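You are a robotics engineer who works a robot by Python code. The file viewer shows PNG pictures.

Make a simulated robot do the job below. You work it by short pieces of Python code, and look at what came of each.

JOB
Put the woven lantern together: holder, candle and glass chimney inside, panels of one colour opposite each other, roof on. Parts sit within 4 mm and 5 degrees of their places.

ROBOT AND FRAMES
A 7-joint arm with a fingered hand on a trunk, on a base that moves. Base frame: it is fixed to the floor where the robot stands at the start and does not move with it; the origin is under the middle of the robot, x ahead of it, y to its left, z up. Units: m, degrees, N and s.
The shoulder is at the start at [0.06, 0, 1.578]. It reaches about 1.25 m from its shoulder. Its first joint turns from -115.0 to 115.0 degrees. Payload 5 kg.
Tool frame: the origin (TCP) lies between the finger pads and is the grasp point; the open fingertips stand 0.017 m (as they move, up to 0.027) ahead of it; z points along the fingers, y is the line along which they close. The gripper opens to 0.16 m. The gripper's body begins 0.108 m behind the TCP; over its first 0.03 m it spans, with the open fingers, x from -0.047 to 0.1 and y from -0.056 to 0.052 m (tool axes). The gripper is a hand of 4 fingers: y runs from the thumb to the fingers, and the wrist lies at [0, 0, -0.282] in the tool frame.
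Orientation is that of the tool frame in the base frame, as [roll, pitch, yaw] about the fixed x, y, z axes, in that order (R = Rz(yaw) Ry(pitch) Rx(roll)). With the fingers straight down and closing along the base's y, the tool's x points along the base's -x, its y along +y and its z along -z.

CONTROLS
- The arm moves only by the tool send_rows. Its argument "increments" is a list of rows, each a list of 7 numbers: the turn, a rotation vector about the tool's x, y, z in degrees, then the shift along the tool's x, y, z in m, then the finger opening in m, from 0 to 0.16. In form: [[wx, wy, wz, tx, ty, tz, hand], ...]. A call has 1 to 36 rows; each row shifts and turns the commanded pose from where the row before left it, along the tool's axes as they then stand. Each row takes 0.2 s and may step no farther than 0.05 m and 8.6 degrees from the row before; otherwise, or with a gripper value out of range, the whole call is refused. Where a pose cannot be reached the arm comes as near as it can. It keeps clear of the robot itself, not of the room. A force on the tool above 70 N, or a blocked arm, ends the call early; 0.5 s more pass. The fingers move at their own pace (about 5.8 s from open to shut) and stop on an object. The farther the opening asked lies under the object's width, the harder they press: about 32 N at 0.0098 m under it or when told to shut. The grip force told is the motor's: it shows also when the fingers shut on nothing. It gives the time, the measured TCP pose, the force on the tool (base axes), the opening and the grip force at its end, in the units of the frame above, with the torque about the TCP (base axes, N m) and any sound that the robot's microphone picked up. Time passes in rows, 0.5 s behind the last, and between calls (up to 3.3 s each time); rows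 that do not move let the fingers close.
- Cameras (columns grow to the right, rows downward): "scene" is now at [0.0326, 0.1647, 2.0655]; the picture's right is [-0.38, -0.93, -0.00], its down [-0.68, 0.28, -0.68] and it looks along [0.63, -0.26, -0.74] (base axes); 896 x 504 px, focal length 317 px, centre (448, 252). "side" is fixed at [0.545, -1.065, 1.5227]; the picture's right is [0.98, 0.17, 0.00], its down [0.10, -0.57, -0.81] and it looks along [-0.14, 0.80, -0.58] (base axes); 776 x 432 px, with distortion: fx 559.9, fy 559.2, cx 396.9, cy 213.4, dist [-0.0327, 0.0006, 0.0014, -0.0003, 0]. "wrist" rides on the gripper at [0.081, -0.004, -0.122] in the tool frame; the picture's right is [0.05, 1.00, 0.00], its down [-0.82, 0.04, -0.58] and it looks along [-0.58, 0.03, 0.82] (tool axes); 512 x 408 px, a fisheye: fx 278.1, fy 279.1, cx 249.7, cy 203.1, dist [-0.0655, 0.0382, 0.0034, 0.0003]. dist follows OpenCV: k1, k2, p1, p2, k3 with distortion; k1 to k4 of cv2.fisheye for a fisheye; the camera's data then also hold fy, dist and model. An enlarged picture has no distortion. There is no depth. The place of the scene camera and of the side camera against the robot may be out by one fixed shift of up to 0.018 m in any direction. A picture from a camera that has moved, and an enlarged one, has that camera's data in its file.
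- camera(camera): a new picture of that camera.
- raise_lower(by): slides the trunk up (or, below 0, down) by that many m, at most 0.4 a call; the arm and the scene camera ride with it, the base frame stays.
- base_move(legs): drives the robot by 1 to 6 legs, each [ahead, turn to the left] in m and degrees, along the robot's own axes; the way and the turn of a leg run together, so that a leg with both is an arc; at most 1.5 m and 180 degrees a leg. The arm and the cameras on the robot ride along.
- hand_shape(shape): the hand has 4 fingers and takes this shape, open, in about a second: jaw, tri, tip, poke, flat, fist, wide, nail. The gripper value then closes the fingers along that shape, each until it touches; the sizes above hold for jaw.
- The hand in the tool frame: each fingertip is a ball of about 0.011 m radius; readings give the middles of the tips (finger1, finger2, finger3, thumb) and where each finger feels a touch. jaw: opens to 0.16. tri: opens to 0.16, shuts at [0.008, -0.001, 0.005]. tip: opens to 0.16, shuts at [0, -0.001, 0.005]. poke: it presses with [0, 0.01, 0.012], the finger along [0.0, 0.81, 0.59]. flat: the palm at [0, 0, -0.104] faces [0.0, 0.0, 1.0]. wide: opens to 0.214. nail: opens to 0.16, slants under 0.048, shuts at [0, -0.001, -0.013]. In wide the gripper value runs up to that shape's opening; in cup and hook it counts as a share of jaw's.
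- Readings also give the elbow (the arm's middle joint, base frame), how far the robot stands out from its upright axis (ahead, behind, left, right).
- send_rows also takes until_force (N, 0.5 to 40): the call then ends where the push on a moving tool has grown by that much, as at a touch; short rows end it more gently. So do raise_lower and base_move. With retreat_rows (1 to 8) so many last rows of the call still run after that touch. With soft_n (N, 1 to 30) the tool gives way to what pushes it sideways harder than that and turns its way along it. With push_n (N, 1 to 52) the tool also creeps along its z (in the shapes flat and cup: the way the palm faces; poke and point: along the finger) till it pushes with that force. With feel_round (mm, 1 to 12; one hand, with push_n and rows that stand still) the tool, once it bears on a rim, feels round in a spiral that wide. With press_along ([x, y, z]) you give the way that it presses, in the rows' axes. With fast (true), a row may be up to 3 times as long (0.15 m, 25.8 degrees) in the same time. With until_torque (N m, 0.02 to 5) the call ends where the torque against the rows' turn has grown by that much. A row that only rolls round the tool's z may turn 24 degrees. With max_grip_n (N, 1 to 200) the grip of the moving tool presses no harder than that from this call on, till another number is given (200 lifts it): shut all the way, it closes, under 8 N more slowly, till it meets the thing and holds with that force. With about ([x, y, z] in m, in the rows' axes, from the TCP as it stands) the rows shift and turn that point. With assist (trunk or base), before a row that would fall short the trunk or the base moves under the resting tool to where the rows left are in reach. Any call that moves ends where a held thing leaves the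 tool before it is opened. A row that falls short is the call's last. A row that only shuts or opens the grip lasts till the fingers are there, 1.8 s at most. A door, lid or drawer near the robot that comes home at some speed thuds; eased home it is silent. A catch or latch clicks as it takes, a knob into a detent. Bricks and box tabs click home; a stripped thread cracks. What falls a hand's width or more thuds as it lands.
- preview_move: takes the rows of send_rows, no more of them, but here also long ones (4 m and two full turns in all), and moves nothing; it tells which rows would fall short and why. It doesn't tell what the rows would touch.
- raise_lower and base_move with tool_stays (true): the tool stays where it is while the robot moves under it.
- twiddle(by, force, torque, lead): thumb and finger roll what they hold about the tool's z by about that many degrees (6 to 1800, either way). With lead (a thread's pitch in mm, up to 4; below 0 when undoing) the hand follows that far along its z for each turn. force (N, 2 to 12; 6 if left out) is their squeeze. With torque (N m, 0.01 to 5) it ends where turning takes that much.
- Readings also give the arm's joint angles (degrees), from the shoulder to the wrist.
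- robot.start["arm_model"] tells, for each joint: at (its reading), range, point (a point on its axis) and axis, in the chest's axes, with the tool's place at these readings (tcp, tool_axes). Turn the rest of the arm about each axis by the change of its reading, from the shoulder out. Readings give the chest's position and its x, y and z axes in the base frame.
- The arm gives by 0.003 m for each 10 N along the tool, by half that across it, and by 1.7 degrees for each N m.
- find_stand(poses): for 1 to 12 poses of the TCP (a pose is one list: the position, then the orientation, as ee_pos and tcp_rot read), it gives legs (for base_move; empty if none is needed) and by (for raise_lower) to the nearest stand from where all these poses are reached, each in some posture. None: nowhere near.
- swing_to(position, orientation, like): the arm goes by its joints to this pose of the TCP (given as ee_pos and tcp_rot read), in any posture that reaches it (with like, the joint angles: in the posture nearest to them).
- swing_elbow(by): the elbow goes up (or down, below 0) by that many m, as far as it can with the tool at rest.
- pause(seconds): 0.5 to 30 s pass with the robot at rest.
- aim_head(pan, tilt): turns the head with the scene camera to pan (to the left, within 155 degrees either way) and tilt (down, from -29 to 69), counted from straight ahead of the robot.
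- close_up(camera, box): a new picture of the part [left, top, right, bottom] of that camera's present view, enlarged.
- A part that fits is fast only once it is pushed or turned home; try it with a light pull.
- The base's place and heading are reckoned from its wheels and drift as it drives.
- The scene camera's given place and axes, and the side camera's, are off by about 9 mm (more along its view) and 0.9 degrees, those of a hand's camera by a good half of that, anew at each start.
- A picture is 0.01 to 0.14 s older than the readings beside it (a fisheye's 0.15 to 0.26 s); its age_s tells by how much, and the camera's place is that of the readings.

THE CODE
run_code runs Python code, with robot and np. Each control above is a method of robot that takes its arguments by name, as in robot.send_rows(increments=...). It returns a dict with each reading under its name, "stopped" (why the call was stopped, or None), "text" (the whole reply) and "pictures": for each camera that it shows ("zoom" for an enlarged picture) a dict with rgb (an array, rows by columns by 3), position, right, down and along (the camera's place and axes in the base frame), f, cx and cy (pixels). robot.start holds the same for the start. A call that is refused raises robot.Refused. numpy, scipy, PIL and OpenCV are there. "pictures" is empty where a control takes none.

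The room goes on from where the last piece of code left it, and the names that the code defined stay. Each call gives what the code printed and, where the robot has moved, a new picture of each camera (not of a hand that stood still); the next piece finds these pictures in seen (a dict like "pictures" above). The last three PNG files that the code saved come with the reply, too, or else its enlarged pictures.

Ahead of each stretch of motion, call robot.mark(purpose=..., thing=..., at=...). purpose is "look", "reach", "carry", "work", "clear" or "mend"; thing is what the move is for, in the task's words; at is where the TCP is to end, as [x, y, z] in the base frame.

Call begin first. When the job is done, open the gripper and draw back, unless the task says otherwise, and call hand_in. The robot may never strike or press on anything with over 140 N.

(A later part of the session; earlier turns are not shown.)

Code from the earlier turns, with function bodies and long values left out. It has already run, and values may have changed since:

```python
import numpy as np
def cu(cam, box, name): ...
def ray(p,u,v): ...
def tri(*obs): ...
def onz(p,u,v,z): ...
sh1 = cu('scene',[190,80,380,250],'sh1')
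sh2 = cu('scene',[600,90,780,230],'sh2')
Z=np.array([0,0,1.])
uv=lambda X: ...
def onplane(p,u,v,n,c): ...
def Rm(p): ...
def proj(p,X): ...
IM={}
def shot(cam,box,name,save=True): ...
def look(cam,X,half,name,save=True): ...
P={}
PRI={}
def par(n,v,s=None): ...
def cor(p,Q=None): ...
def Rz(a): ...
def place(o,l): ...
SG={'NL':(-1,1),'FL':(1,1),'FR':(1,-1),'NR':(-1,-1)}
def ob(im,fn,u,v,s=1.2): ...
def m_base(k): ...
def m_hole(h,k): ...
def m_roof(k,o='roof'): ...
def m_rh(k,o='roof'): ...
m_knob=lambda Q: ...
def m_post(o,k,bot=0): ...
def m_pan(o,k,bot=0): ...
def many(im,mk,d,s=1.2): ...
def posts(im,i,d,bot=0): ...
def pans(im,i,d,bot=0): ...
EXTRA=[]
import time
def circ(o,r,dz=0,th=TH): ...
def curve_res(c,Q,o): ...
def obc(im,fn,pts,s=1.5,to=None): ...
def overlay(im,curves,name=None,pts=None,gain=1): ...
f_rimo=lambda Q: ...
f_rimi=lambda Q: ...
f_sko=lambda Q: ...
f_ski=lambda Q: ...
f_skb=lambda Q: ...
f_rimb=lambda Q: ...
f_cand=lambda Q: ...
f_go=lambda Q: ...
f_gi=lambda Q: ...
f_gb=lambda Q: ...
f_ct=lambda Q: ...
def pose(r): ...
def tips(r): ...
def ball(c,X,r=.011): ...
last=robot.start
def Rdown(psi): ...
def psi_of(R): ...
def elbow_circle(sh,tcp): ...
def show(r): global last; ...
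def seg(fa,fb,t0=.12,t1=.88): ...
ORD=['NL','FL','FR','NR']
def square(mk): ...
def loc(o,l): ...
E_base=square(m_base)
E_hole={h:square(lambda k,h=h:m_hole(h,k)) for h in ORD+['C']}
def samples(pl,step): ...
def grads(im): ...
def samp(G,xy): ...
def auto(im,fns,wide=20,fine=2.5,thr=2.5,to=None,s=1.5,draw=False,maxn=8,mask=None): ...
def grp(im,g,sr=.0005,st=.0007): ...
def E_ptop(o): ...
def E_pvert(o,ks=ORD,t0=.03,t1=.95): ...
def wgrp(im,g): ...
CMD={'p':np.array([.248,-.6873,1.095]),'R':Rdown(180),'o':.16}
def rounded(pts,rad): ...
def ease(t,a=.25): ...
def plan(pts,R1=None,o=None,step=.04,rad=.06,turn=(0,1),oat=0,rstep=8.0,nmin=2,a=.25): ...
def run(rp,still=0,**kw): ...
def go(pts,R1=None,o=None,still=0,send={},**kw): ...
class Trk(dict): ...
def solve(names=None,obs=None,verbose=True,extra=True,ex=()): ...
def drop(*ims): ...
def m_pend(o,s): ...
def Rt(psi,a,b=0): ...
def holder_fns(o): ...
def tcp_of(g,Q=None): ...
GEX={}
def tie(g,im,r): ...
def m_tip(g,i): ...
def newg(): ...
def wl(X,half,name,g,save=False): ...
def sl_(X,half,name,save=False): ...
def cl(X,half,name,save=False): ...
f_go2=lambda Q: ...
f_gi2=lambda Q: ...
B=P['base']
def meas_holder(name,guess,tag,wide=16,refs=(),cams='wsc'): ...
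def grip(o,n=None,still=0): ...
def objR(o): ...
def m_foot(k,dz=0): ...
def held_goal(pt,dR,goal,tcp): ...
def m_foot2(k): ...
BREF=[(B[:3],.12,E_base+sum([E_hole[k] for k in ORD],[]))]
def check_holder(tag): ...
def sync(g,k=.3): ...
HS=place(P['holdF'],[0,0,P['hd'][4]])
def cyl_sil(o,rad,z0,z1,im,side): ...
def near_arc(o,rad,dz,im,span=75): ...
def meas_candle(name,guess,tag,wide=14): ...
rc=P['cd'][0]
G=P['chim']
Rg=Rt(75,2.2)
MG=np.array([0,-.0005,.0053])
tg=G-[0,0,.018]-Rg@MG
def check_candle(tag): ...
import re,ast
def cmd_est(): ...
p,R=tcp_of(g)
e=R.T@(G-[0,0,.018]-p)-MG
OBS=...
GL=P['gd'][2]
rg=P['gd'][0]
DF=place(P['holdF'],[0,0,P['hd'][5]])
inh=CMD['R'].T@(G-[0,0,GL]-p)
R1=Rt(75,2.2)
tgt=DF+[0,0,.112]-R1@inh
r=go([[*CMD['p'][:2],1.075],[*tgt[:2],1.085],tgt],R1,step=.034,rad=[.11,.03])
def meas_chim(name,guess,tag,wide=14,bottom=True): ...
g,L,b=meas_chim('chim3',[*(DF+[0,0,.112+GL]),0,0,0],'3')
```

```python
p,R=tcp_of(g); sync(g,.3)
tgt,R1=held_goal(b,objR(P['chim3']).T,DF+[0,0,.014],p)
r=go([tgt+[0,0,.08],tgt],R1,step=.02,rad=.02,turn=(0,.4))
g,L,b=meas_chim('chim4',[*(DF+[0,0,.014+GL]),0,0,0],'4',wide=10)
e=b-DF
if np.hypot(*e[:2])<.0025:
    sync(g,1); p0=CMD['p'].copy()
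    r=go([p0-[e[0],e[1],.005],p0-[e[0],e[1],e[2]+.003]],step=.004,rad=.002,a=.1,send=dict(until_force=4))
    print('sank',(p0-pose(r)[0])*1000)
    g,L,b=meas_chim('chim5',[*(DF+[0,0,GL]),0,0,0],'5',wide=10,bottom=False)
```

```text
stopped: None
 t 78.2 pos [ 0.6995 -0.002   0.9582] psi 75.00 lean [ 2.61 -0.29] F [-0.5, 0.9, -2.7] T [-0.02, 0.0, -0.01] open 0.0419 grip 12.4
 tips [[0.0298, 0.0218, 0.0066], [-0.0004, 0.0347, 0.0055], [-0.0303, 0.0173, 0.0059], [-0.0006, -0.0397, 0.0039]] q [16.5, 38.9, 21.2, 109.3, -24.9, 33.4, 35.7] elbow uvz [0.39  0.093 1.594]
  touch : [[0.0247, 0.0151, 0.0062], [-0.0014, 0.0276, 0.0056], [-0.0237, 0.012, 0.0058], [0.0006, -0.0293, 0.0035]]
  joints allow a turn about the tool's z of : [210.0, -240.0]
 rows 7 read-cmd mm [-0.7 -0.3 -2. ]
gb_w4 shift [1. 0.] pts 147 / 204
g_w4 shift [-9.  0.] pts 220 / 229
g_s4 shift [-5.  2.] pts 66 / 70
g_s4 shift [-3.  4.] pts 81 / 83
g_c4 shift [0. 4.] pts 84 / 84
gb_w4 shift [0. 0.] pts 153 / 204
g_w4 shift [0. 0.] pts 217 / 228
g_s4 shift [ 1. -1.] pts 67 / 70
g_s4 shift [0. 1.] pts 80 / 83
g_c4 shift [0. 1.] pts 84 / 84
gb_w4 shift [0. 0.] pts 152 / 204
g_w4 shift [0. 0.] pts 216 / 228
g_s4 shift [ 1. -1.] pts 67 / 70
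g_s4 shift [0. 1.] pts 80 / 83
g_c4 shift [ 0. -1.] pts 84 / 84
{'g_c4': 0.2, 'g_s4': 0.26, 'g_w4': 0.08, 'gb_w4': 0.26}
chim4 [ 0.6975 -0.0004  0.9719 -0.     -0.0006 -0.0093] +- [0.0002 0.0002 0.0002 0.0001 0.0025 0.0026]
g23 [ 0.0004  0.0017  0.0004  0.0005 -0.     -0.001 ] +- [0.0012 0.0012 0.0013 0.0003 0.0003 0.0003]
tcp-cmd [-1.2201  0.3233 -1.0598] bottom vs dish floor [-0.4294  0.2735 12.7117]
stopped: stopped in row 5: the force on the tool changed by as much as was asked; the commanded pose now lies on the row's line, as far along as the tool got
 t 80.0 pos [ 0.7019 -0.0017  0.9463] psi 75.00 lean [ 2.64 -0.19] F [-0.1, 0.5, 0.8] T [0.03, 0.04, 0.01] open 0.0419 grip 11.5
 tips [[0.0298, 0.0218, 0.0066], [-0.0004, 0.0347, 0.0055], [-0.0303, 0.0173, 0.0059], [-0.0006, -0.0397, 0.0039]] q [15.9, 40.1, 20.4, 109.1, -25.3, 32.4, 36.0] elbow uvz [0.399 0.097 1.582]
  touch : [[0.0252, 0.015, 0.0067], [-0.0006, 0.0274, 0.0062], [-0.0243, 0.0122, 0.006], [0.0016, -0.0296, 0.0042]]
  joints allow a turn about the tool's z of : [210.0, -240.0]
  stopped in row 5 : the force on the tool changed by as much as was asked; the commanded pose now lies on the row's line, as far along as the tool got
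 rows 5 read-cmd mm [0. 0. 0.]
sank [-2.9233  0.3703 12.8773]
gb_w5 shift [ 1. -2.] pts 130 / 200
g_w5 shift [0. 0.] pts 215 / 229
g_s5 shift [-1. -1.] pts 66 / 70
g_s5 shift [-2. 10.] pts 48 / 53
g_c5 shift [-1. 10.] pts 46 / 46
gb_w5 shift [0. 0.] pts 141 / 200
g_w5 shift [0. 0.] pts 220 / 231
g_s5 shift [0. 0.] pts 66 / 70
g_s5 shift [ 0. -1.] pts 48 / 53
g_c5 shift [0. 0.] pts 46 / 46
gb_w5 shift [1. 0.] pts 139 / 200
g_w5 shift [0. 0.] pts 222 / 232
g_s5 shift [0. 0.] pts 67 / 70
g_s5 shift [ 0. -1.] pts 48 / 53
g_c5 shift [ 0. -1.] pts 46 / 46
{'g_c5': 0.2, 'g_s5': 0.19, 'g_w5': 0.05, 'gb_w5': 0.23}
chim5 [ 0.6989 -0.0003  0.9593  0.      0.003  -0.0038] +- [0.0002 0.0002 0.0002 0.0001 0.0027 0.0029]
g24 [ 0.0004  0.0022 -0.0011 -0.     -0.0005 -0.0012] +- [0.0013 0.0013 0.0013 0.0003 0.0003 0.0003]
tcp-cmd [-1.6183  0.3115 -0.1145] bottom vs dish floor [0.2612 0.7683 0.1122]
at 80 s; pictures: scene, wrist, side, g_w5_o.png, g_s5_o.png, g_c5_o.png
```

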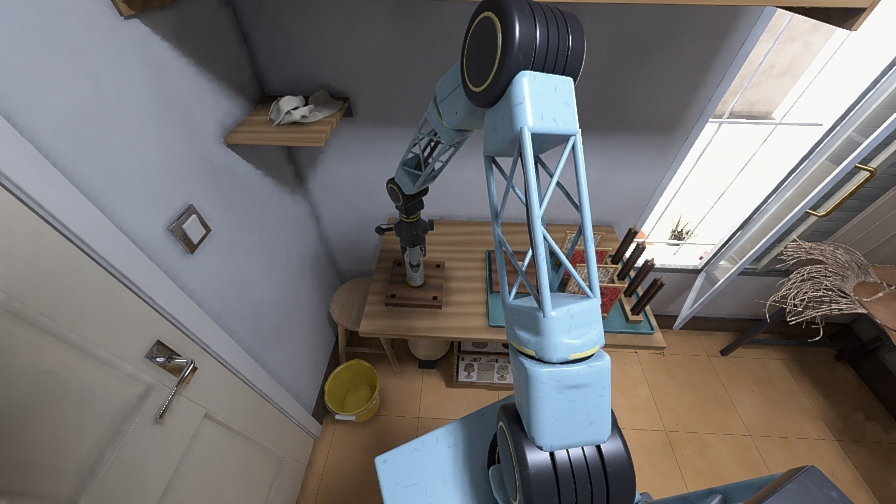

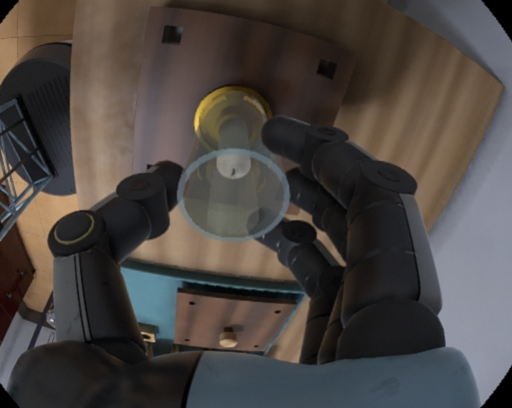

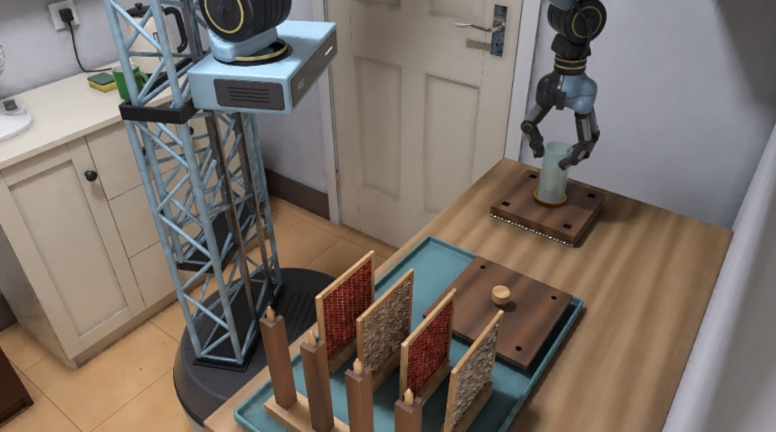

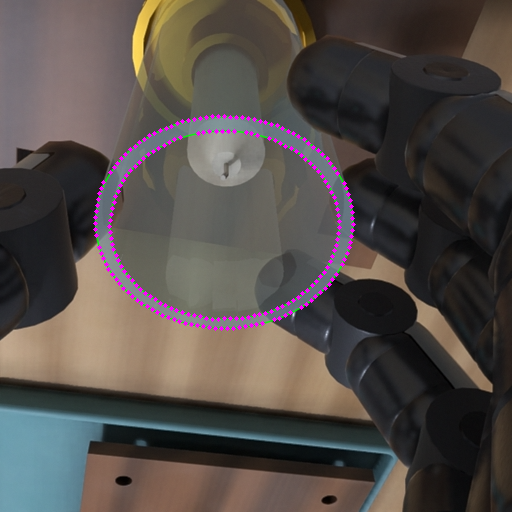

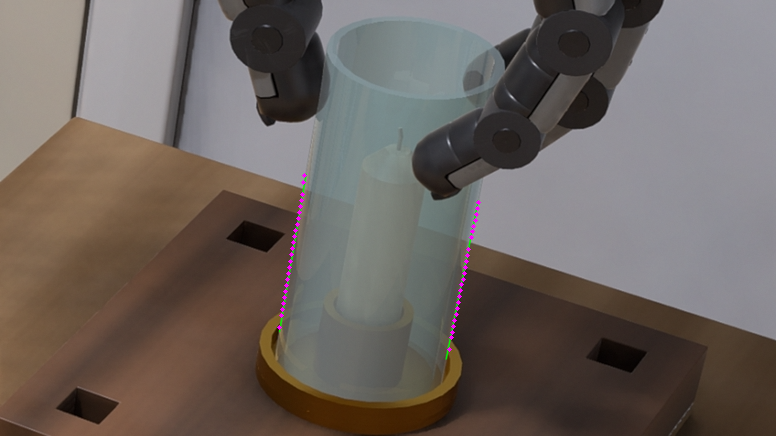

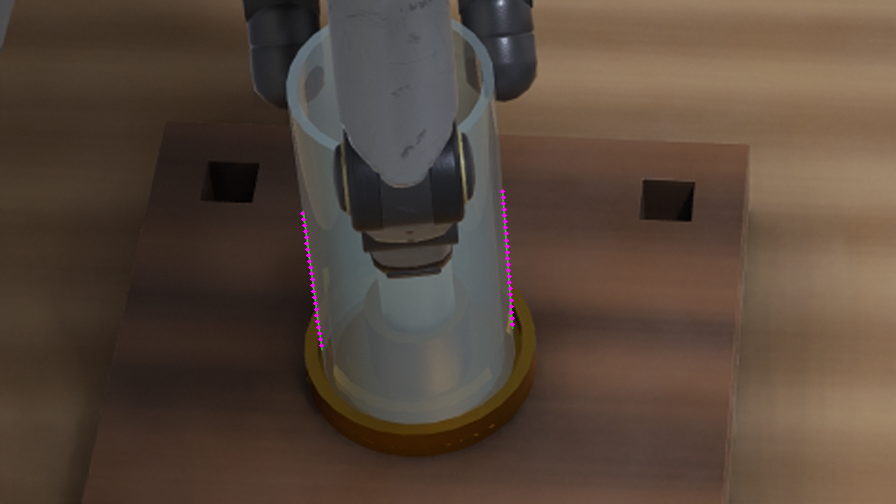

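```python
OBS+=[o for o in L if o[0] in ('gb_w5','g_w5','g_s5')]
CMD['R']=R1
full=dict(robot.camera(camera='scene')['pictures']['scene']);full['cam']='scene'
for a,pa,pb in ((sh2,(565,381),(856,28)),(sh1,(260,294),(129,20))):
    q=dict(a);q['cam']='scene';X,e=tri((cor(q),*pa),(cor(full),*pb));print(uv(X),e)
def used_params(obs):
    T_=Trk(P);T_.used=set()
    for o in obs: o[1](T_); cor(IM[o[0]],T_)
    return T_.used
def global_fit(v):
    us=used_params(OBS)|{'mount'}; keep=[f for f in EXTRA if f not in [GEX[k] for k in GEX if k not in us]]
    solve([n for n in P if n in us],extra=False,ex=keep,verbose=v)
old=P['base'].copy(); t=time.time(); global_fit(['c_scene','c_side','c_wrist','base','bd','pd','nd','post1','post2','post3','post4','holdF']); print(time.time()-t,(P['base']-old)*1000)
B=P['base']; yaw0=B[3]; U=Rz(yaw0)[:,0]; V=Rz(yaw0)[:,1]; Y0=np.degrees(yaw0); print(Y0)
```

```text
[ 0.6294 -0.4967  1.575 ] [0.1, 0.1]
[0.6589 0.7946 1.5618] [3.2, 3.2]
{'base_sc': 0.38, 'base_sc2': 0.16, 'base_sd': 0.47, 'c_w1': 0.1, 'c_w3': 0.07, 'chim_sd': 0.43, 'f_sc': 0.13, 'f_sd': 0.34, 'f_w': 0.56, 'g_s5': 0.19, 'g_w1': 0.06, 'g_w2': 0.07, 'g_w5': 0.06, 'gb_w5': 0.23, 'hF_c1': 0.06, 'hF_s1': 0.08, 'h_c11': 0.14, 'h_c2': 0.1, 'h_c3': 0.1, 'h_s11': 0.14, 'h_s2': 0.14, 'h_s3': 0.31, 'h_w1': 0.08, 'h_w11': 0.13, 'h_w2': 0.13, 'h_w3': 0.09, 'hold_sc': 0.41, 'hold_sc2': 0.08, 'hold_sd': 0.37, 'k_s5': 0.24, 'k_w3': 0.19, 'k_w5': 0.13, 'pA_w': 0.37, 'pA_w2': 0.4, 'pB_w': 0.33, 'pB_w2': 0.33, 'p_sd': 0.63, 'p_w1': 0.65, 'panA_sc': 0.33, 'panB_sc': 0.46, 'pan_sd': 0.49, 'post_sc2': 0.15, 'r0_w11': 0.29, 'r_w1': 0.31, 'roof_sc': 0.51, 'roof_sc2': 0.12, 't_sd': 0.34, 't_w': 0.29, 'z4': 0.49, 'z5': 0.59, 'z6': 0.39, 'z9': 0.45}
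c_scene [ 0.003   0.0118  0.004  -0.0023  0.0038  0.0088] +- [0.0009 0.0011 0.001  0.0015 0.0013 0.0014]
c_side [0.0059 0.0006 0.0013 0.0026 0.0045 0.007 ] +- [0.0003 0.0012 0.001  0.001  0.0007 0.0011]
c_wrist [-0.0098  0.0012  0.0054  0.0077  0.0025 -0.0053] +- [0.0015 0.0016 0.0015 0.0006 0.0006 0.0008]
base [ 0.7    -0.0008  0.8291 -0.4486] +- [0.0007 0.0006 0.0008 0.0014]
bd [0.0947 0.0699 0.0083 0.0185] +- [0.0001 0.0001 0.0001 0.0001]
post1 [ 0.3054 -0.6005  1.0011 -0.4424 -0.0001 -0.0007] +- [0.0004 0.0005 0.0008 0.0074 0.0018 0.002 ]
post2 [ 0.3686 -0.6311  1.0011 -0.4536  0.0016  0.0014] +- [0.0004 0.0005 0.0008 0.0087 0.0024 0.0026]
post3 [ 0.4314 -0.6613  1.0011 -0.4504  0.0023  0.    ] +- [0.0004 0.0004 0.0008 0.0091 0.0024 0.0029]
post4 [ 0.4944 -0.6916  1.0011 -0.4461  0.0008 -0.0004] +- [0.0005 0.0004 0.0008 0.0098 0.0024 0.0029]
pd [0.0107 0.0203 0.1691] +- [0.     0.0001 0.0005]
nd [0.0029 0.0634 0.1662] +- [0.0002 0.0002 0.0018]
holdF [ 0.7001 -0.0008  0.8407  0.     -0.001   0.0003] +- [0.0007 0.0006 0.0008 0.0001 0.0085 0.0086]
6.839149475097656 [ 1.0015 -0.0226 -0.528  -0.956 ]
-25.70402861253009
at 80 s; pictures: none, as the robot has not moved
```

```python
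BREF=[(B[:3],.12,E_base+sum([E_hole[k] for k in ORD],[]))]
robot.mark(purpose='clear',thing='glass chimney',at=(CMD['p']+[0,0,.08]).tolist())
r=grip(.074); CMD['p']=cmd_est()
MP=np.array([0,.002,.0053]); GD=.022
def post_grasp(o,psi):
    R=Rt(psi,4.6); return place(P[o],[0,0,-GD])-R@MP,R
tp,Rp=post_grasp('post4',Y0)
robot.mark(purpose='reach',thing='corner post',at=tp.tolist())
rp=plan([[*CMD['p'][:2],1.07],[*tp[:2],1.10],tp+[0,0,.065]],Rp,.044,rad=[.09,.05],turn=(.12,.9),oat=.1)
print(robot.preview_move(increments=rp[0])['text']); r=run(rp)
def vis_vert(o,im):
    "the vertical edges of a square bar that a camera sees"
    C=cor(IM[im])['position']; d=Rz(P[o][3]).T@(C-P[o][:3]); h=P['pd'][0]
    return [k for k in ORD if SG[k][0]*d[0]>h or SG[k][1]*d[1]>h]
def E_ptop_all(o):
    E=E_ptop(o)
    for a,b_ in (('NR','NL'),('NL','FL')): E+=[seg(m_post(o,a),m_post(o,b_),.04,.28),seg(m_post(o,a),m_post(o,b_),.72,.96)]
    return E
def see_post(o,tag,wide=20):
    g=newg(); wl(P[o][:3]-[0,0,.02],.04,'p_w'+tag,g); L=[]
    auto('p_w'+tag,E_ptop_all(o)+E_pvert(o,vis_vert(o,'p_w'+tag),.02,.5),wide=wide,to=L,fine=3); solve([g],L,extra=False,ex=[GEX[g]],verbose=False); L=[]
    auto('p_w'+tag,E_ptop_all(o)+E_pvert(o,vis_vert(o,'p_w'+tag)),wide=1,to=L,draw=True); solve([g],L,extra=False,ex=[GEX[g]])
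    p,R=tcp_of(g); e=R.T@(place(P[o],[0,0,-GD])-p)-MP; print('tcp-cmd',(p-CMD['p'])*1000,'pinch err',e*1000); return g,e,sum(len(x[2]) for x in L)
g,e,n=see_post('post4','1')
```

```text
stopped: None
 t 81.7 pos [ 0.7004 -0.0012  0.9471] psi 75.00 lean [ 2.64 -0.19] F [0.7, 0.1, 1.1] T [-0.01, 0.01, -0.01] open 0.0773 grip 0.0
 tips [[0.0304, 0.0477, 0.0067], [0.0, 0.0485, 0.0075], [-0.0298, 0.0467, 0.0057], [0.0, -0.0526, 0.0049]] q [15.8, 40.0, 20.4, 109.3, -25.3, 32.2, 36.1] elbow uvz [0.398 0.1   1.58 ]
  mean force : [-0.14, -0.24, 0.24]
  joints allow a turn about the tool's z of : [210.0, -240.0]
every row is in reach
fingertips at the last pose, as now bent (base frame): [[0.502, -0.745, 1.046], [0.475, -0.733, 1.046], [0.448, -0.719, 1.047], [0.519, -0.642, 1.041]]
stopped: None
 t 87.8 pos [ 0.4957 -0.6875  1.0477] psi -25.60 lean [-1.9  -4.19] F [-1.1, 0.0, -0.1] T [-0.01, 0.01, -0.01] open 0.044 grip 0.1
 tips [[0.0302, 0.0332, 0.0058], [-0.0002, 0.0316, 0.0059], [-0.0298, 0.0311, 0.0059], [0.0, -0.0352, 0.0039]] q [54.4, 46.4, -3.3, 76.2, -1.7, 55.0, 60.0] elbow uvz [ 0.397 -0.163  1.538]
  joints allow a turn about the tool's z of : [140.0, -260.0]
 rows 28 read-cmd mm [ 0.2  1.9 -1.5]
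p_w1 shift [ 5. 15.] pts 86 / 100
p_w1 shift [ 0. -1.] pts 119 / 128
{'p_w1': 0.4}
g25 [ 0.0018 -0.0003  0.0009  0.0021 -0.0005 -0.0015] +- [0.0012 0.0015 0.0015 0.0004 0.0003 0.0005]
tcp-cmd [ 0.5687  1.264  -3.287 ] pinch err [-0.0202 -3.2588 61.6318]
at 88 s; pictures: scene, wrist, side, p_w1_o.png
```

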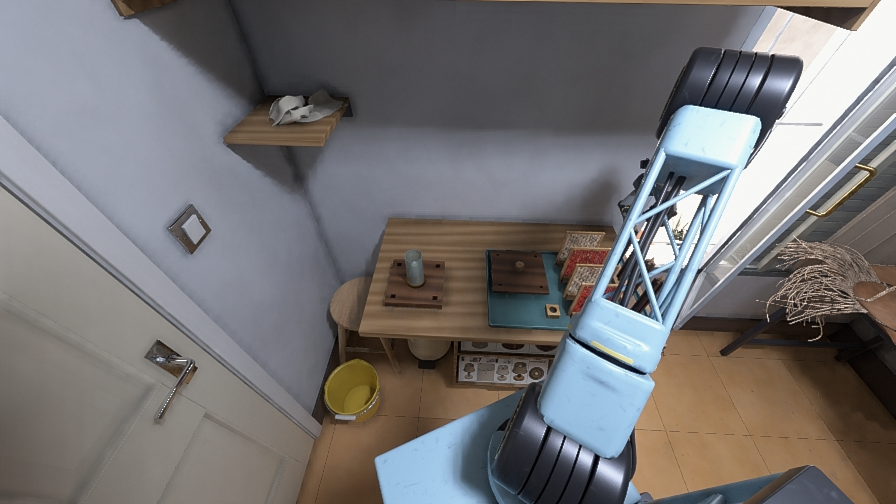

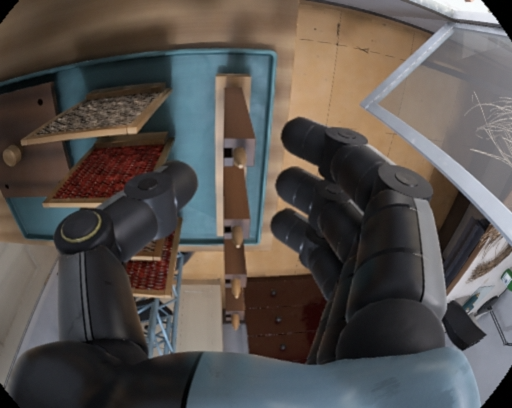

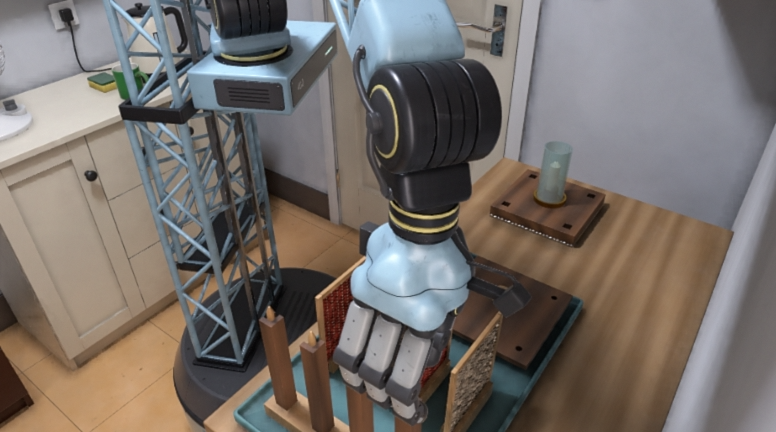

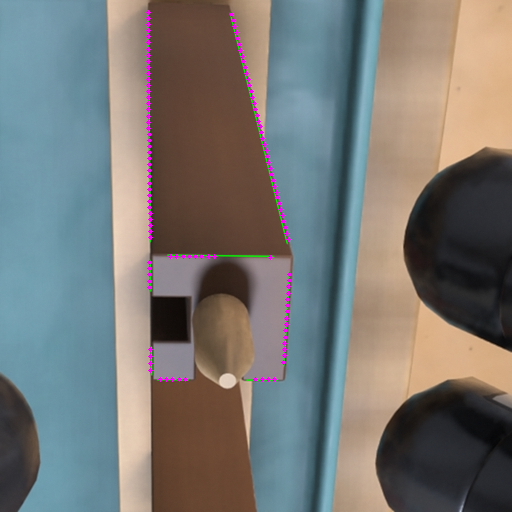

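```python
sync(g,.8)
r=go([tp],step=.018)
g,e,n=see_post('post4','2')
if not r['stopped'] and 'touch' not in r and abs(e[0])<.0013 and abs(e[1])<.002 and n>60: r=grip(0.0,20,still=3)
```

```text
stopped: None
 t 89.3 pos [ 0.496  -0.6887  0.9835] psi -25.60 lean [-1.9  -4.19] F [-0.3, 0.6, 0.2] T [-0.03, -0.03, -0.02] open 0.044 grip 0.1
 tips [[0.0302, 0.0332, 0.0058], [-0.0002, 0.0316, 0.0059], [-0.0298, 0.0311, 0.0059], [0.0, -0.0352, 0.0039]] q [54.2, 50.4, -3.7, 77.4, -1.2, 49.8, 59.9] elbow uvz [ 0.418 -0.174  1.512]
  joints allow a turn about the tool's z of : [140.0, -270.0]
 rows 5 read-cmd mm [ 0.5  0.7 -0.7]
p_w2 shift [ 2. 10.] pts 100 / 112
p_w2 shift [ 0. -1.] pts 116 / 130
{'p_w2': 0.35}
g26 [ 0.0019 -0.0011  0.      0.0002 -0.0003 -0.0022] +- [0.0013 0.0016 0.0015 0.0003 0.0002 0.0004]
tcp-cmd [-0.8875  0.5105 -2.5488] pinch err [ 1.0119  0.2889 -2.5392]
stopped: None
 t 92.9 pos [ 0.496  -0.6889  0.9837] psi -25.60 lean [-1.94 -4.28] F [0.0, 0.7, -0.4] T [-0.03, 0.03, -0.05] open 0.0065 grip 19.9
 tips [[0.0302, -0.0058, 0.0009], [-0.0002, 0.0225, 0.0069], [-0.0299, -0.0025, 0.0017], [-0.0003, -0.0172, 0.0026]] q [54.1, 50.4, -3.8, 77.4, -1.3, 49.8, 60.0] elbow uvz [ 0.418 -0.174  1.512]
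  mean force : [-0.06, 0.04, 0.04]
  touch : [None, [-0.0002, 0.0152, 0.0064], None, [0.0006, -0.0072, 0.0029]]
  joints allow a turn about the tool's z of : [140.0, -270.0]
at 93 s; pictures: scene, wrist, side, p_w2_o.png
```

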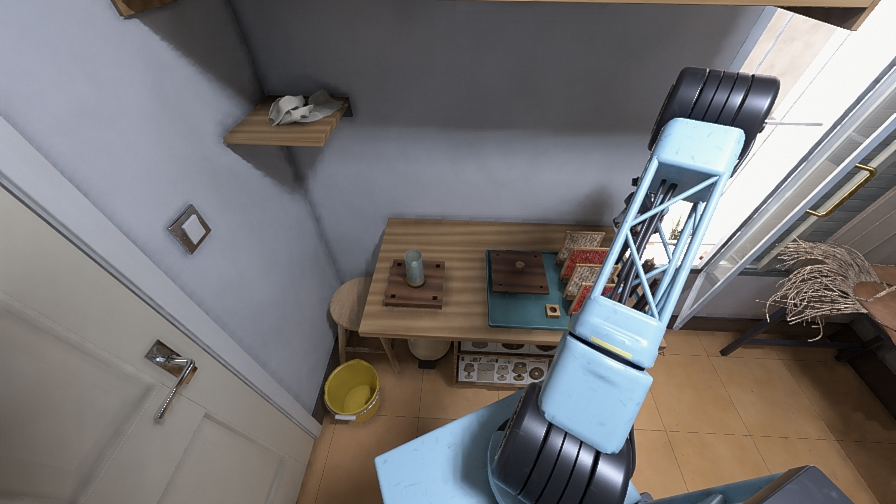

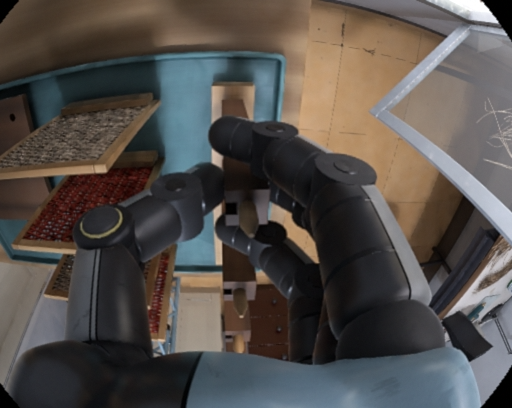

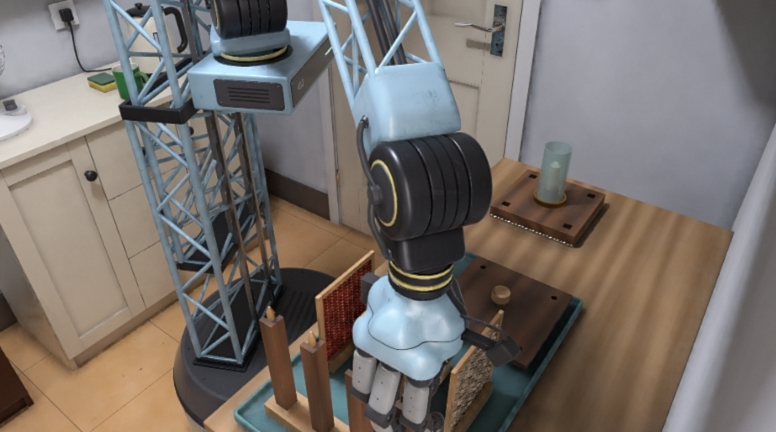

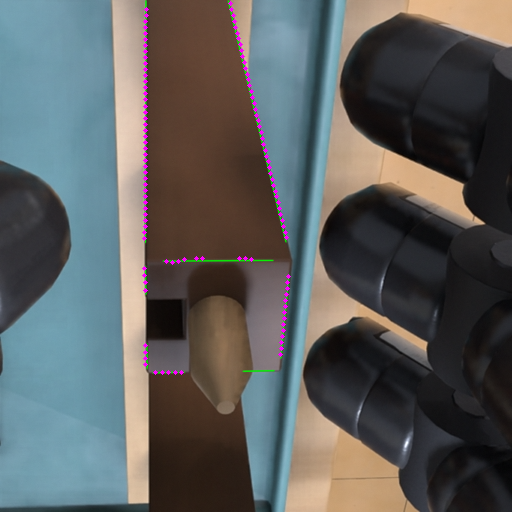

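```python
PH=P['pd'][2]; HOLE={k:place(B,[SG[k][0]*P['bd'][1],SG[k][1]*P['bd'][1],0]) for k in ORD}
TURN={'FR':0,'FL':90,'NL':180,'NR':-90}
def carry_post(o,k,g,zc=1.178,via=None,hover=.036):
    p=tcp_of(g)[0]; inh=CMD['R'].T@(place(P[o],[0,0,-PH])-p); CMD['p']=cmd_est()
    a=np.radians(TURN[k]); Rs=[Rz(a/2)@CMD['R'],Rz(a)@CMD['R']]; tgt=HOLE[k]+[0,0,hover]-Rs[-1]@inh
    robot.mark(purpose='carry',thing='corner post',at=(tgt-[0,0,hover]).tolist())
    r=go([CMD['p']+[0,0,.012]],step=.005,a=.01,send=dict(until_force=6))
    if r['stopped']: return r
    rp=plan([[*CMD['p'][:2],zc]]+(via or [])+[[*tgt[:2],1.17],tgt],Rs,step=.044,rad=[.06]+[.1]*len(via or [])+[.08],turn=(.25,.85),a=.18)
    t=robot.preview_move(increments=rp[0][:36])['text']; print(t)
    if t.startswith('every row'): return run(rp)
r=carry_post('post4','FL',g)
sl_(HOLE['FL']+[0,0,.02],.03,'t_s1',True); cl(HOLE['FL']+[0,0,.02],.045,'t_c1',True)
g=newg(); wl(HOLE['FL']+[0,0,.01],.045,'t_w1',g,True)
```

```text
stopped: None
 t 94.0 pos [ 0.4963 -0.6904  0.9968] psi -25.60 lean [-1.94 -4.28] F [-0.4, -0.5, 0.0] T [-0.06, 0.0, 0.0] open 0.0054 grip 20.0
 tips [[0.0302, -0.0058, 0.0009], [-0.0002, 0.0225, 0.0069], [-0.0305, -0.0046, 0.002], [0.0006, -0.017, 0.0027]] q [54.1, 49.6, -3.9, 77.0, -1.2, 51.0, 59.8] elbow uvz [ 0.411 -0.169  1.516]
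  touch : [None, [-0.0003, 0.0144, 0.0064], None, [0.0001, -0.0071, 0.0042]]
  joints allow a turn about the tool's z of : [140.0, -270.0]
 rows 3 read-cmd mm [ 0.5 -0.2 -1.3]
every row is in reach
fingertips at the last pose, as now bent (base frame): [[0.798, 0.061, 1.013], [0.811, 0.022, 1.01], [0.774, 0.006, 1.013], [0.775, 0.039, 1.011]]
stopped: None
 t 100.5 pos [0.7915 0.0333 1.0155] psi 64.30 lean [ 4.18 -1.68] F [0.6, -0.3, 0.1] T [0.01, -0.01, 0.01] open 0.0036 grip 20.0
 tips [[0.0301, -0.0067, 0.0018], [-0.0002, 0.0225, 0.0069], [-0.0298, -0.0053, 0.002], [-0.0005, -0.0171, 0.0044]] q [10.4, 40.9, 19.5, 94.6, -21.4, 44.0, 45.0] elbow uvz [0.396 0.132 1.578]
  touch : [None, [0.0005, 0.0137, 0.0058], None, [0.0, -0.0083, 0.0038]]
  joints allow a turn about the tool's z of : [190.0, -250.0]
 rows 30 read-cmd mm [0.7 1.3 0.8]
at 101 s; pictures: scene, wrist, side, t_s1.png, t_c1.png, t_w1.png
```

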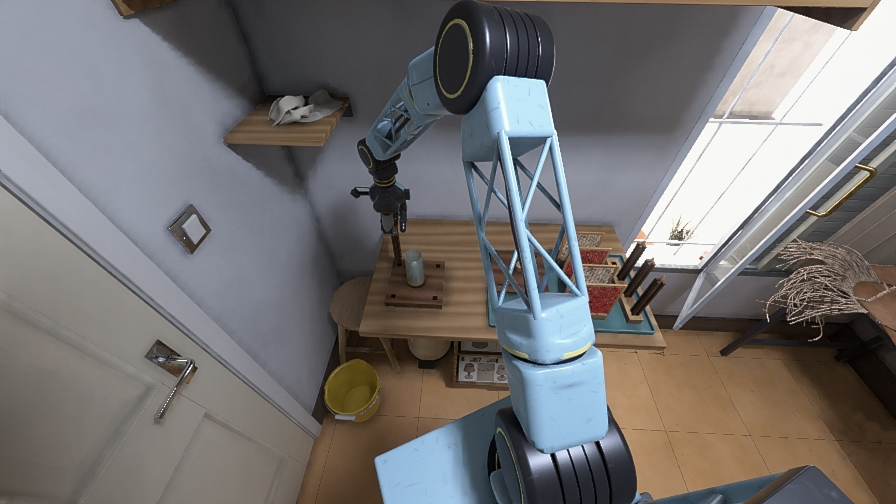

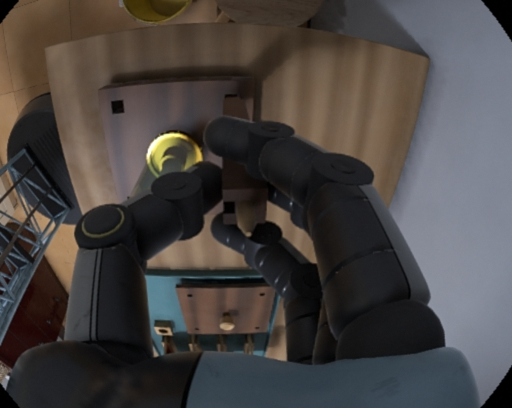

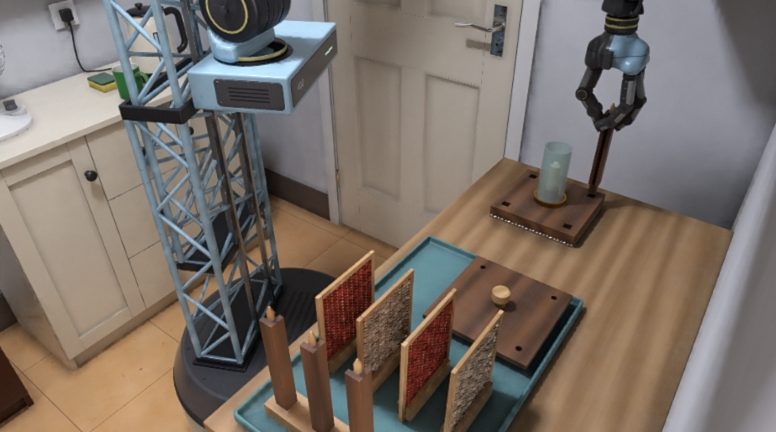

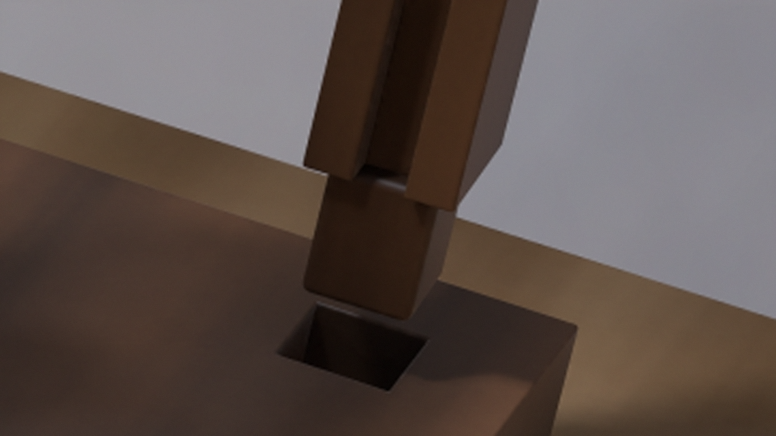

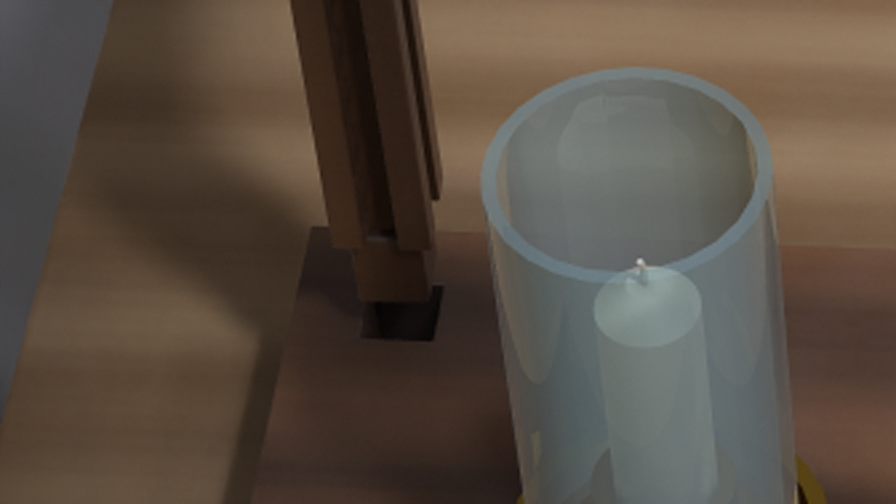

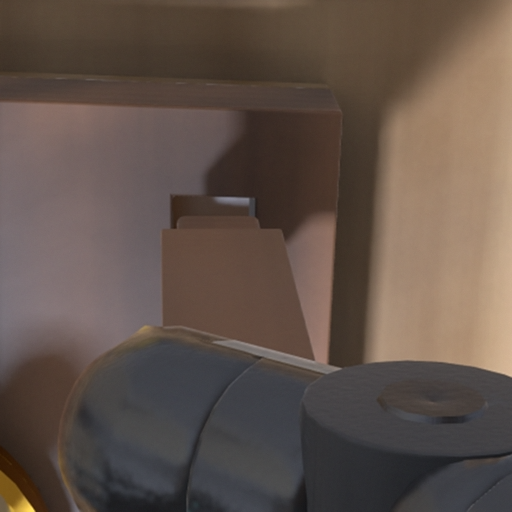

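```python
par('ten',[.0077,.02],[.001,.005])
def m_ten(o,k,f=1): return lambda Q:place(Q[o],[SG[k][0]*Q['ten'][0],SG[k][1]*Q['ten'][0],-Q['pd'][2]-f*Q['ten'][1]])
FACES={'L':('NL','FL',(0,1)),'F':('FL','FR',(1,0)),'R':('FR','NR',(0,-1)),'N':('NR','NL',(-1,0))}
def vis_faces(o,im,m=0.0):
    d=Rz(P[o][3]).T@(cor(IM[im])['position']-P[o][:3]); return [f for f,(a,b_,n) in FACES.items() if n[0]*d[0]+n[1]*d[1]>P['pd'][0]+m*np.hypot(*d[:2])]
def sil(o,im):
    c=cor(IM[im]); x=[proj(c,m_post(o,k,.5)(P))[0] for k in ORD]; ax=proj(c,m_post(o,'NL',1)(P))[0]-proj(c,m_post(o,'NL')(P))[0]
    s=[q[0]*ax[1]-q[1]*ax[0] for q in x]; return [ORD[int(np.argmin(s))],ORD[int(np.argmax(s))]]
def E_low(o,im,tenon=True,t0=.72):
    E=E_pvert(o,sil(o,im),t0,.99)
    for f in vis_faces(o,im,.5):
        a,b_,_=FACES[f]; E.append(seg(m_post(o,a,1),m_post(o,b_,1)))
        if tenon: E.append(seg(m_ten(o,a),m_ten(o,b_),.18,.82))
    if tenon and IM[im]['cam']!='wrist': E+=[seg(m_ten(o,k,0),m_ten(o,k),.3,.85) for k in sil(o,im)]
    return E
o='pFL1'; par(o,[*(HOLE['FL']+[0,0,.036+PH]),yaw0,0,0],[1,1,1,.1,.1,.1]); L=[]
def obl(im,fn,px,s=1.5): L.append((im,fn,np.array(px,float),s))
for im,sh_,te in (('t_s1',dict(NR=(303,165),FR=(455,212),FL=(504,145)),dict(NR=(303,291),FR=(410,321),FL=(442,272))),('t_c1',dict(NL=(332,247),NR=(430,250)),dict(NL=(360,300),NR=(429,302))),('t_w1',dict(NL=(162,229),FL=(281,229)),dict(NL=(178,216),FL=(258,216)))):
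    for k,px in sh_.items(): obl(im,m_post(o,k,1),px)
    for k,px in te.items(): obl(im,m_ten(o,k),px)
wl(B[:3],.12,'tb_w1',g); auto('tb_w1',BREF[0][2],wide=12,to=L)
wl(P[o][:3],.03,'tt_w1',g); sl_(P[o][:3]-[0,0,.1],.09,'tt_s1')
auto('tt_s1',E_pvert(o,sil(o,'tt_s1'),.3,.98),wide=8,fine=4,to=L)
solve([o,'ten',g],L,extra=False,ex=[GEX[g]])
def E_top4(o):
    E=[]
    for a,b_,_ in FACES.values(): E+=[seg(m_post(o,a),m_post(o,b_),.04,.28),seg(m_post(o,a),m_post(o,b_),.72,.96)]
    return E
def refine_post(o,k,g,tag,wide=0,fit_ten=False,tenon=True,draw=True):
    for it in range(3):
        L=[];w=wide if it==0 else 0; fi=4 if (it==0 and wide) else 2.5
        auto('tb_w'+tag,BREF[0][2],wide=max(w,1),to=L)
        auto('tt_w'+tag,E_top4(o),wide=2*w if wide and it==0 else (8 if it==0 else 0),to=L,fine=3)
        auto('tt_s'+tag,E_low(o,'tt_s'+tag,tenon,.3),wide=w//2,to=L,fine=fi)
        for c_ in 'scw': auto(f't_{c_}'+tag,E_low(o,f't_{c_}'+tag,tenon),wide=w,to=L,fine=fi,thr=1.5)
        solve([o,g]+['ten']*fit_ten,L,extra=False,ex=[GEX[g]],verbose=it==2)
    if draw:
        for c_ in 'scw':
            im=f't_{c_}'+tag; overlay(im,[np.array([m_ten(o,q)(P) for q in ORD+['NL']]),np.array([m_hole(k,q)(P) for q in ORD+['NL']])],pts=np.vstack([x[2] for x in L if x[0]==im]+[np.zeros((1,2))]),gain=1.8)
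    tipc=place(P[o],[0,0,-PH-P['ten'][1]])
    print('TENON tip vs hole (u,v,z)',uv(tipc-HOLE[k])*1000,'yaw',np.degrees(P[o][3]-yaw0).round(2),'lean',np.degrees(P[o][4:]).round(2),'tcp-cmd',(tcp_of(g)[0]-CMD['p'])*1000); return tipc,L
tipc,L=refine_post(o,'FL',g,'1',fit_ten=True)
```

```text
tb_w1 shift [-1. -2.] pts 126 / 214
tt_s1 shift [0. 6.] pts 82 / 82
{'t_c1': 0.55, 't_s1': 1.09, 't_w1': 0.48, 'tb_w1': 0.23, 'tt_s1': 0.16}
pFL1 [ 0.7943  0.0316  1.0314 -0.4241 -0.0018  0.0007] +- [0.0004 0.0014 0.0002 0.0069 0.0076 0.0025]
ten [0.0077 0.0214] +- [0.0001 0.0002]
g27 [-0.0004  0.0004 -0.0011  0.0004 -0.0009  0.0006] +- [0.0015 0.0013 0.0012 0.0004 0.0005 0.0004]
tb_w1 shift [0. 0.] pts 126 / 214
tt_w1 shift [4. 8.] pts 30 / 42
tt_s1 shift [0. 0.] pts 93 / 97
t_s1 shift [0. 0.] pts 62 / 100
t_c1 shift [0. 0.] pts 48 / 75
t_w1 shift [0. 0.] pts 45 / 47
tb_w1 shift [1. 0.] pts 124 / 215
tt_w1 shift [0. 0.] pts 30 / 42
tt_s1 shift [0. 0.] pts 92 / 97
t_s1 shift [0. 0.] pts 82 / 100
t_c1 shift [0. 0.] pts 66 / 75
t_w1 shift [0. 0.] pts 45 / 48
tb_w1 shift [1. 1.] pts 121 / 214
tt_w1 shift [0. 0.] pts 31 / 42
tt_s1 shift [0. 0.] pts 92 / 97
t_s1 shift [0. 0.] pts 88 / 100
t_c1 shift [0. 0.] pts 67 / 75
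t_w1 shift [0. 0.] pts 42 / 48
{'t_c1': 0.41, 't_s1': 0.34, 't_w1': 0.65, 'tb_w1': 0.33, 'tt_s1': 0.13, 'tt_w1': 0.95}
pFL1 [ 0.7944  0.0305  1.0315 -0.4387  0.0027  0.0055] +- [0.0002 0.0003 0.0001 0.0039 0.0016 0.0011]
g27 [ 0.0001  0.001  -0.0035  0.0005 -0.0016 -0.0008] +- [0.0014 0.001  0.0014 0.0003 0.0004 0.0003]
ten [0.0077 0.0216] +- [0.     0.0001]
TENON tip vs hole (u,v,z) [ 0.5233 -0.3117 11.6979] yaw 0.57 lean [0.15 0.32] tcp-cmd [-0.0137  0.4154 -0.3638]
at 101 s; pictures: t_s1_o.png, t_c1_o.png, t_w1_o.png
```

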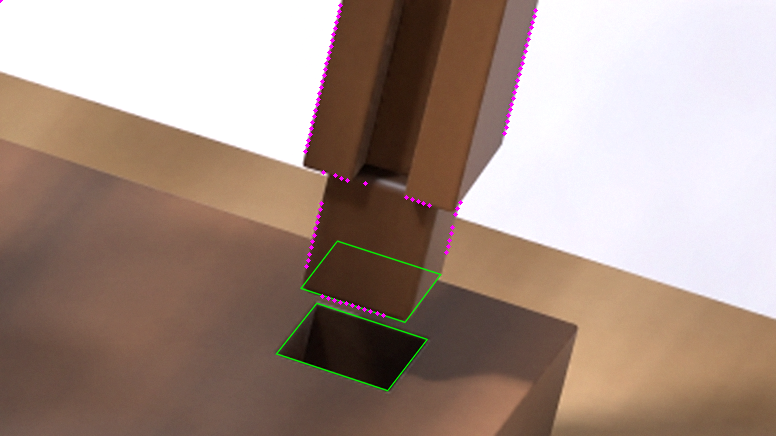

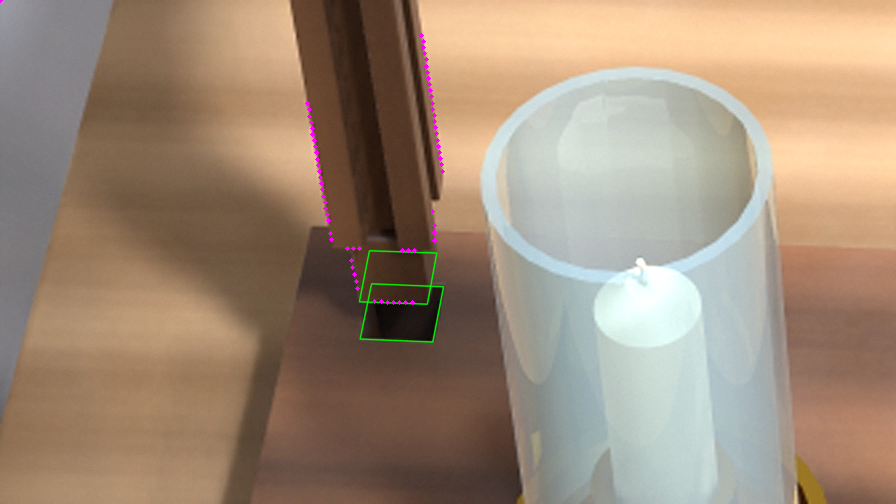

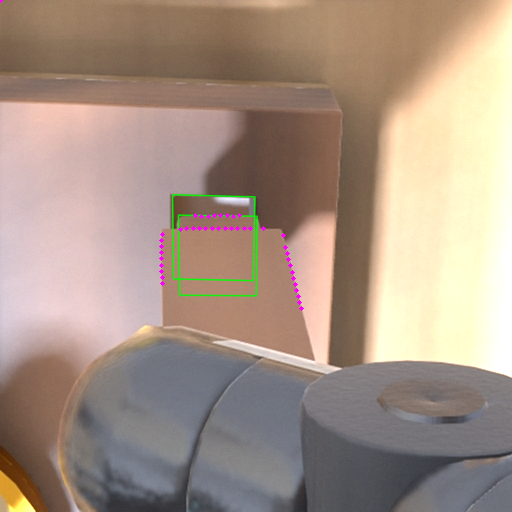

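```python
PRI['pd']=(P['pd'].copy(),np.array([.0003,.00001,.0005]))
solve([o,g,'ten','pd'],L,extra=False,ex=[GEX[g]]); PH=P['pd'][2]
tipc,L=refine_post(o,'FL',g,'1',fit_ten=True,draw=False)
import io,contextlib
def quiet(f,*a,**k):
    s=io.StringIO()
    with contextlib.redirect_stdout(s): out=f(*a,**k)
    print('\n'.join(l for l in s.getvalue().splitlines() if ' shift [' not in l)); return out
TAG=[1]
def meas_post(k,h,wide=8,tenon=True,guess=None):
    TAG[0]+=1; tag=str(TAG[0]); o='p'+k+tag; g=newg()
    par(o,[*(HOLE[k]+[0,0,h+PH]),yaw0,0,0] if guess is None else guess,[1,1,1,.1,.1,.1])
    sl_(HOLE[k]+[0,0,.02],.03,'t_s'+tag); cl(HOLE[k]+[0,0,.02],.045,'t_c'+tag); wl(HOLE[k]+[0,0,.01],.045,'t_w'+tag,g)
    wl(B[:3],.12,'tb_w'+tag,g); wl(P[o][:3],.03,'tt_w'+tag,g); sl_(P[o][:3]-[0,0,.1],.09,'tt_s'+tag)
    L=[]; auto('tb_w'+tag,BREF[0][2],wide=12,to=L); solve([g],L,extra=False,ex=[GEX[g]],verbose=False)
    tipc,L=quiet(refine_post,o,k,g,tag,wide,False,tenon); return o,g,tipc
def align_post(o,k,g,tipc,h=.002):
    p,R=tcp_of(g); sync(g,1)
    tgt,R1=held_goal(tipc,Rz(yaw0)@objR(P[o]).T,HOLE[k]+[0,0,h],p)
    return go([tgt],R1,step=.005,rstep=2)
r=align_post(o,'FL',g,tipc)
o,g,tipc=meas_post('FL',.002+P['ten'][1])
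```

```text
{'t_c1': 0.33, 't_s1': 0.15, 't_w1': 0.17, 'tb_w1': 0.2, 'tt_s1': 0.12, 'tt_w1': 0.47}
pFL1 [ 0.7942  0.0306  1.0321 -0.421   0.0027  0.0036] +- [0.0002 0.0003 0.0004 0.0043 0.0018 0.0011]
g27 [-0.0003  0.0004 -0.0014  0.0003 -0.001   0.0003] +- [0.0014 0.001  0.0012 0.0003 0.0004 0.0004]
ten [0.0078 0.0217] +- [0.     0.0001]
pd [0.0109 0.0203 0.1696] +- [0.     0.     0.0004]
tb_w1 shift [0. 0.] pts 127 / 214
tt_w1 shift [0. 0.] pts 41 / 45
tt_s1 shift [0. 0.] pts 93 / 97
t_s1 shift [0. 0.] pts 88 / 101
t_c1 shift [0. 0.] pts 66 / 75
t_w1 shift [0. 0.] pts 46 / 49
tb_w1 shift [1. 1.] pts 120 / 214
tt_w1 shift [0. 0.] pts 43 / 45
tt_s1 shift [0. 0.] pts 93 / 97
t_s1 shift [0. 0.] pts 88 / 101
t_c1 shift [0. 0.] pts 66 / 75
t_w1 shift [0. 0.] pts 46 / 49
tb_w1 shift [1. 1.] pts 120 / 214
tt_w1 shift [0. 0.] pts 43 / 45
tt_s1 shift [0. 0.] pts 93 / 97
t_s1 shift [0. 0.] pts 88 / 101
t_c1 shift [0. 0.] pts 66 / 75
t_w1 shift [0. 0.] pts 46 / 49
{'t_c1': 0.33, 't_s1': 0.14, 't_w1': 0.16, 'tb_w1': 0.22, 'tt_s1': 0.12, 'tt_w1': 0.54}
pFL1 [ 0.7941  0.0307  1.0321 -0.4219  0.0022  0.0033] +- [0.0002 0.0002 0.0001 0.0033 0.0015 0.0011]
g27 [ 0.0002  0.0009 -0.0015  0.0004 -0.0012  0.0001] +- [0.0013 0.001  0.0012 0.0003 0.0004 0.0003]
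ten [0.0077 0.0217] +- [0.     0.0001]
TENON tip vs hole (u,v,z) [ 0.5997 -0.3448 11.7538] yaw 1.53 lean [0.12 0.19] tcp-cmd [0.0268 0.7332 0.4901]
stopped: None
 t 101.4 pos [0.7899 0.0346 1.0048] psi 62.60 lean [ 4.3  -2.34] F [-0.2, 0.0, -1.2] T [0.02, 0.01, -0.02] open 0.0036 grip 19.6
 tips [[0.0301, -0.0067, 0.0018], [0.0006, 0.0212, 0.0076], [-0.0298, -0.0053, 0.002], [0.0, -0.0179, 0.0038]] q [9.2, 41.4, 18.2, 95.0, -21.7, 42.9, 47.3] elbow uvz [0.398 0.144 1.574]
  touch : [None, [0.0004, 0.0131, 0.0058], None, [-0.0006, -0.0081, 0.0039]]
  joints allow a turn about the tool's z of : [180.0, -250.0]
 rows 2 read-cmd mm [-0.2  0.7 -0.6]
tb_w2 shift [ 3. -5.] pts 120 / 212
{'t_c2': 0.45, 't_s2': 0.58, 't_w2': 0.74, 'tb_w2': 0.43, 'tt_s2': 0.36, 'tt_w2': 0.48}
pFL2 [ 0.793   0.0307  1.0222 -0.4505  0.0008 -0.0161] +- [0.0002 0.0003 0.0001 0.0043 0.0017 0.0014]
g28 [ 0.001   0.01   -0.0028  0.0009 -0.0025 -0.0005] +- [0.0014 0.0013 0.0012 0.0004 0.0004 0.0003]
TENON tip vs hole (u,v,z) [ 3.3074 -1.1071  1.8256] yaw -0.11 lean [ 0.04 -0.92] tcp-cmd [ 0.2259 -1.8912 -0.5517]
at 101 s; pictures: scene, wrist, side, t_s2_o.png, t_c2_o.png, t_w2_o.png
```

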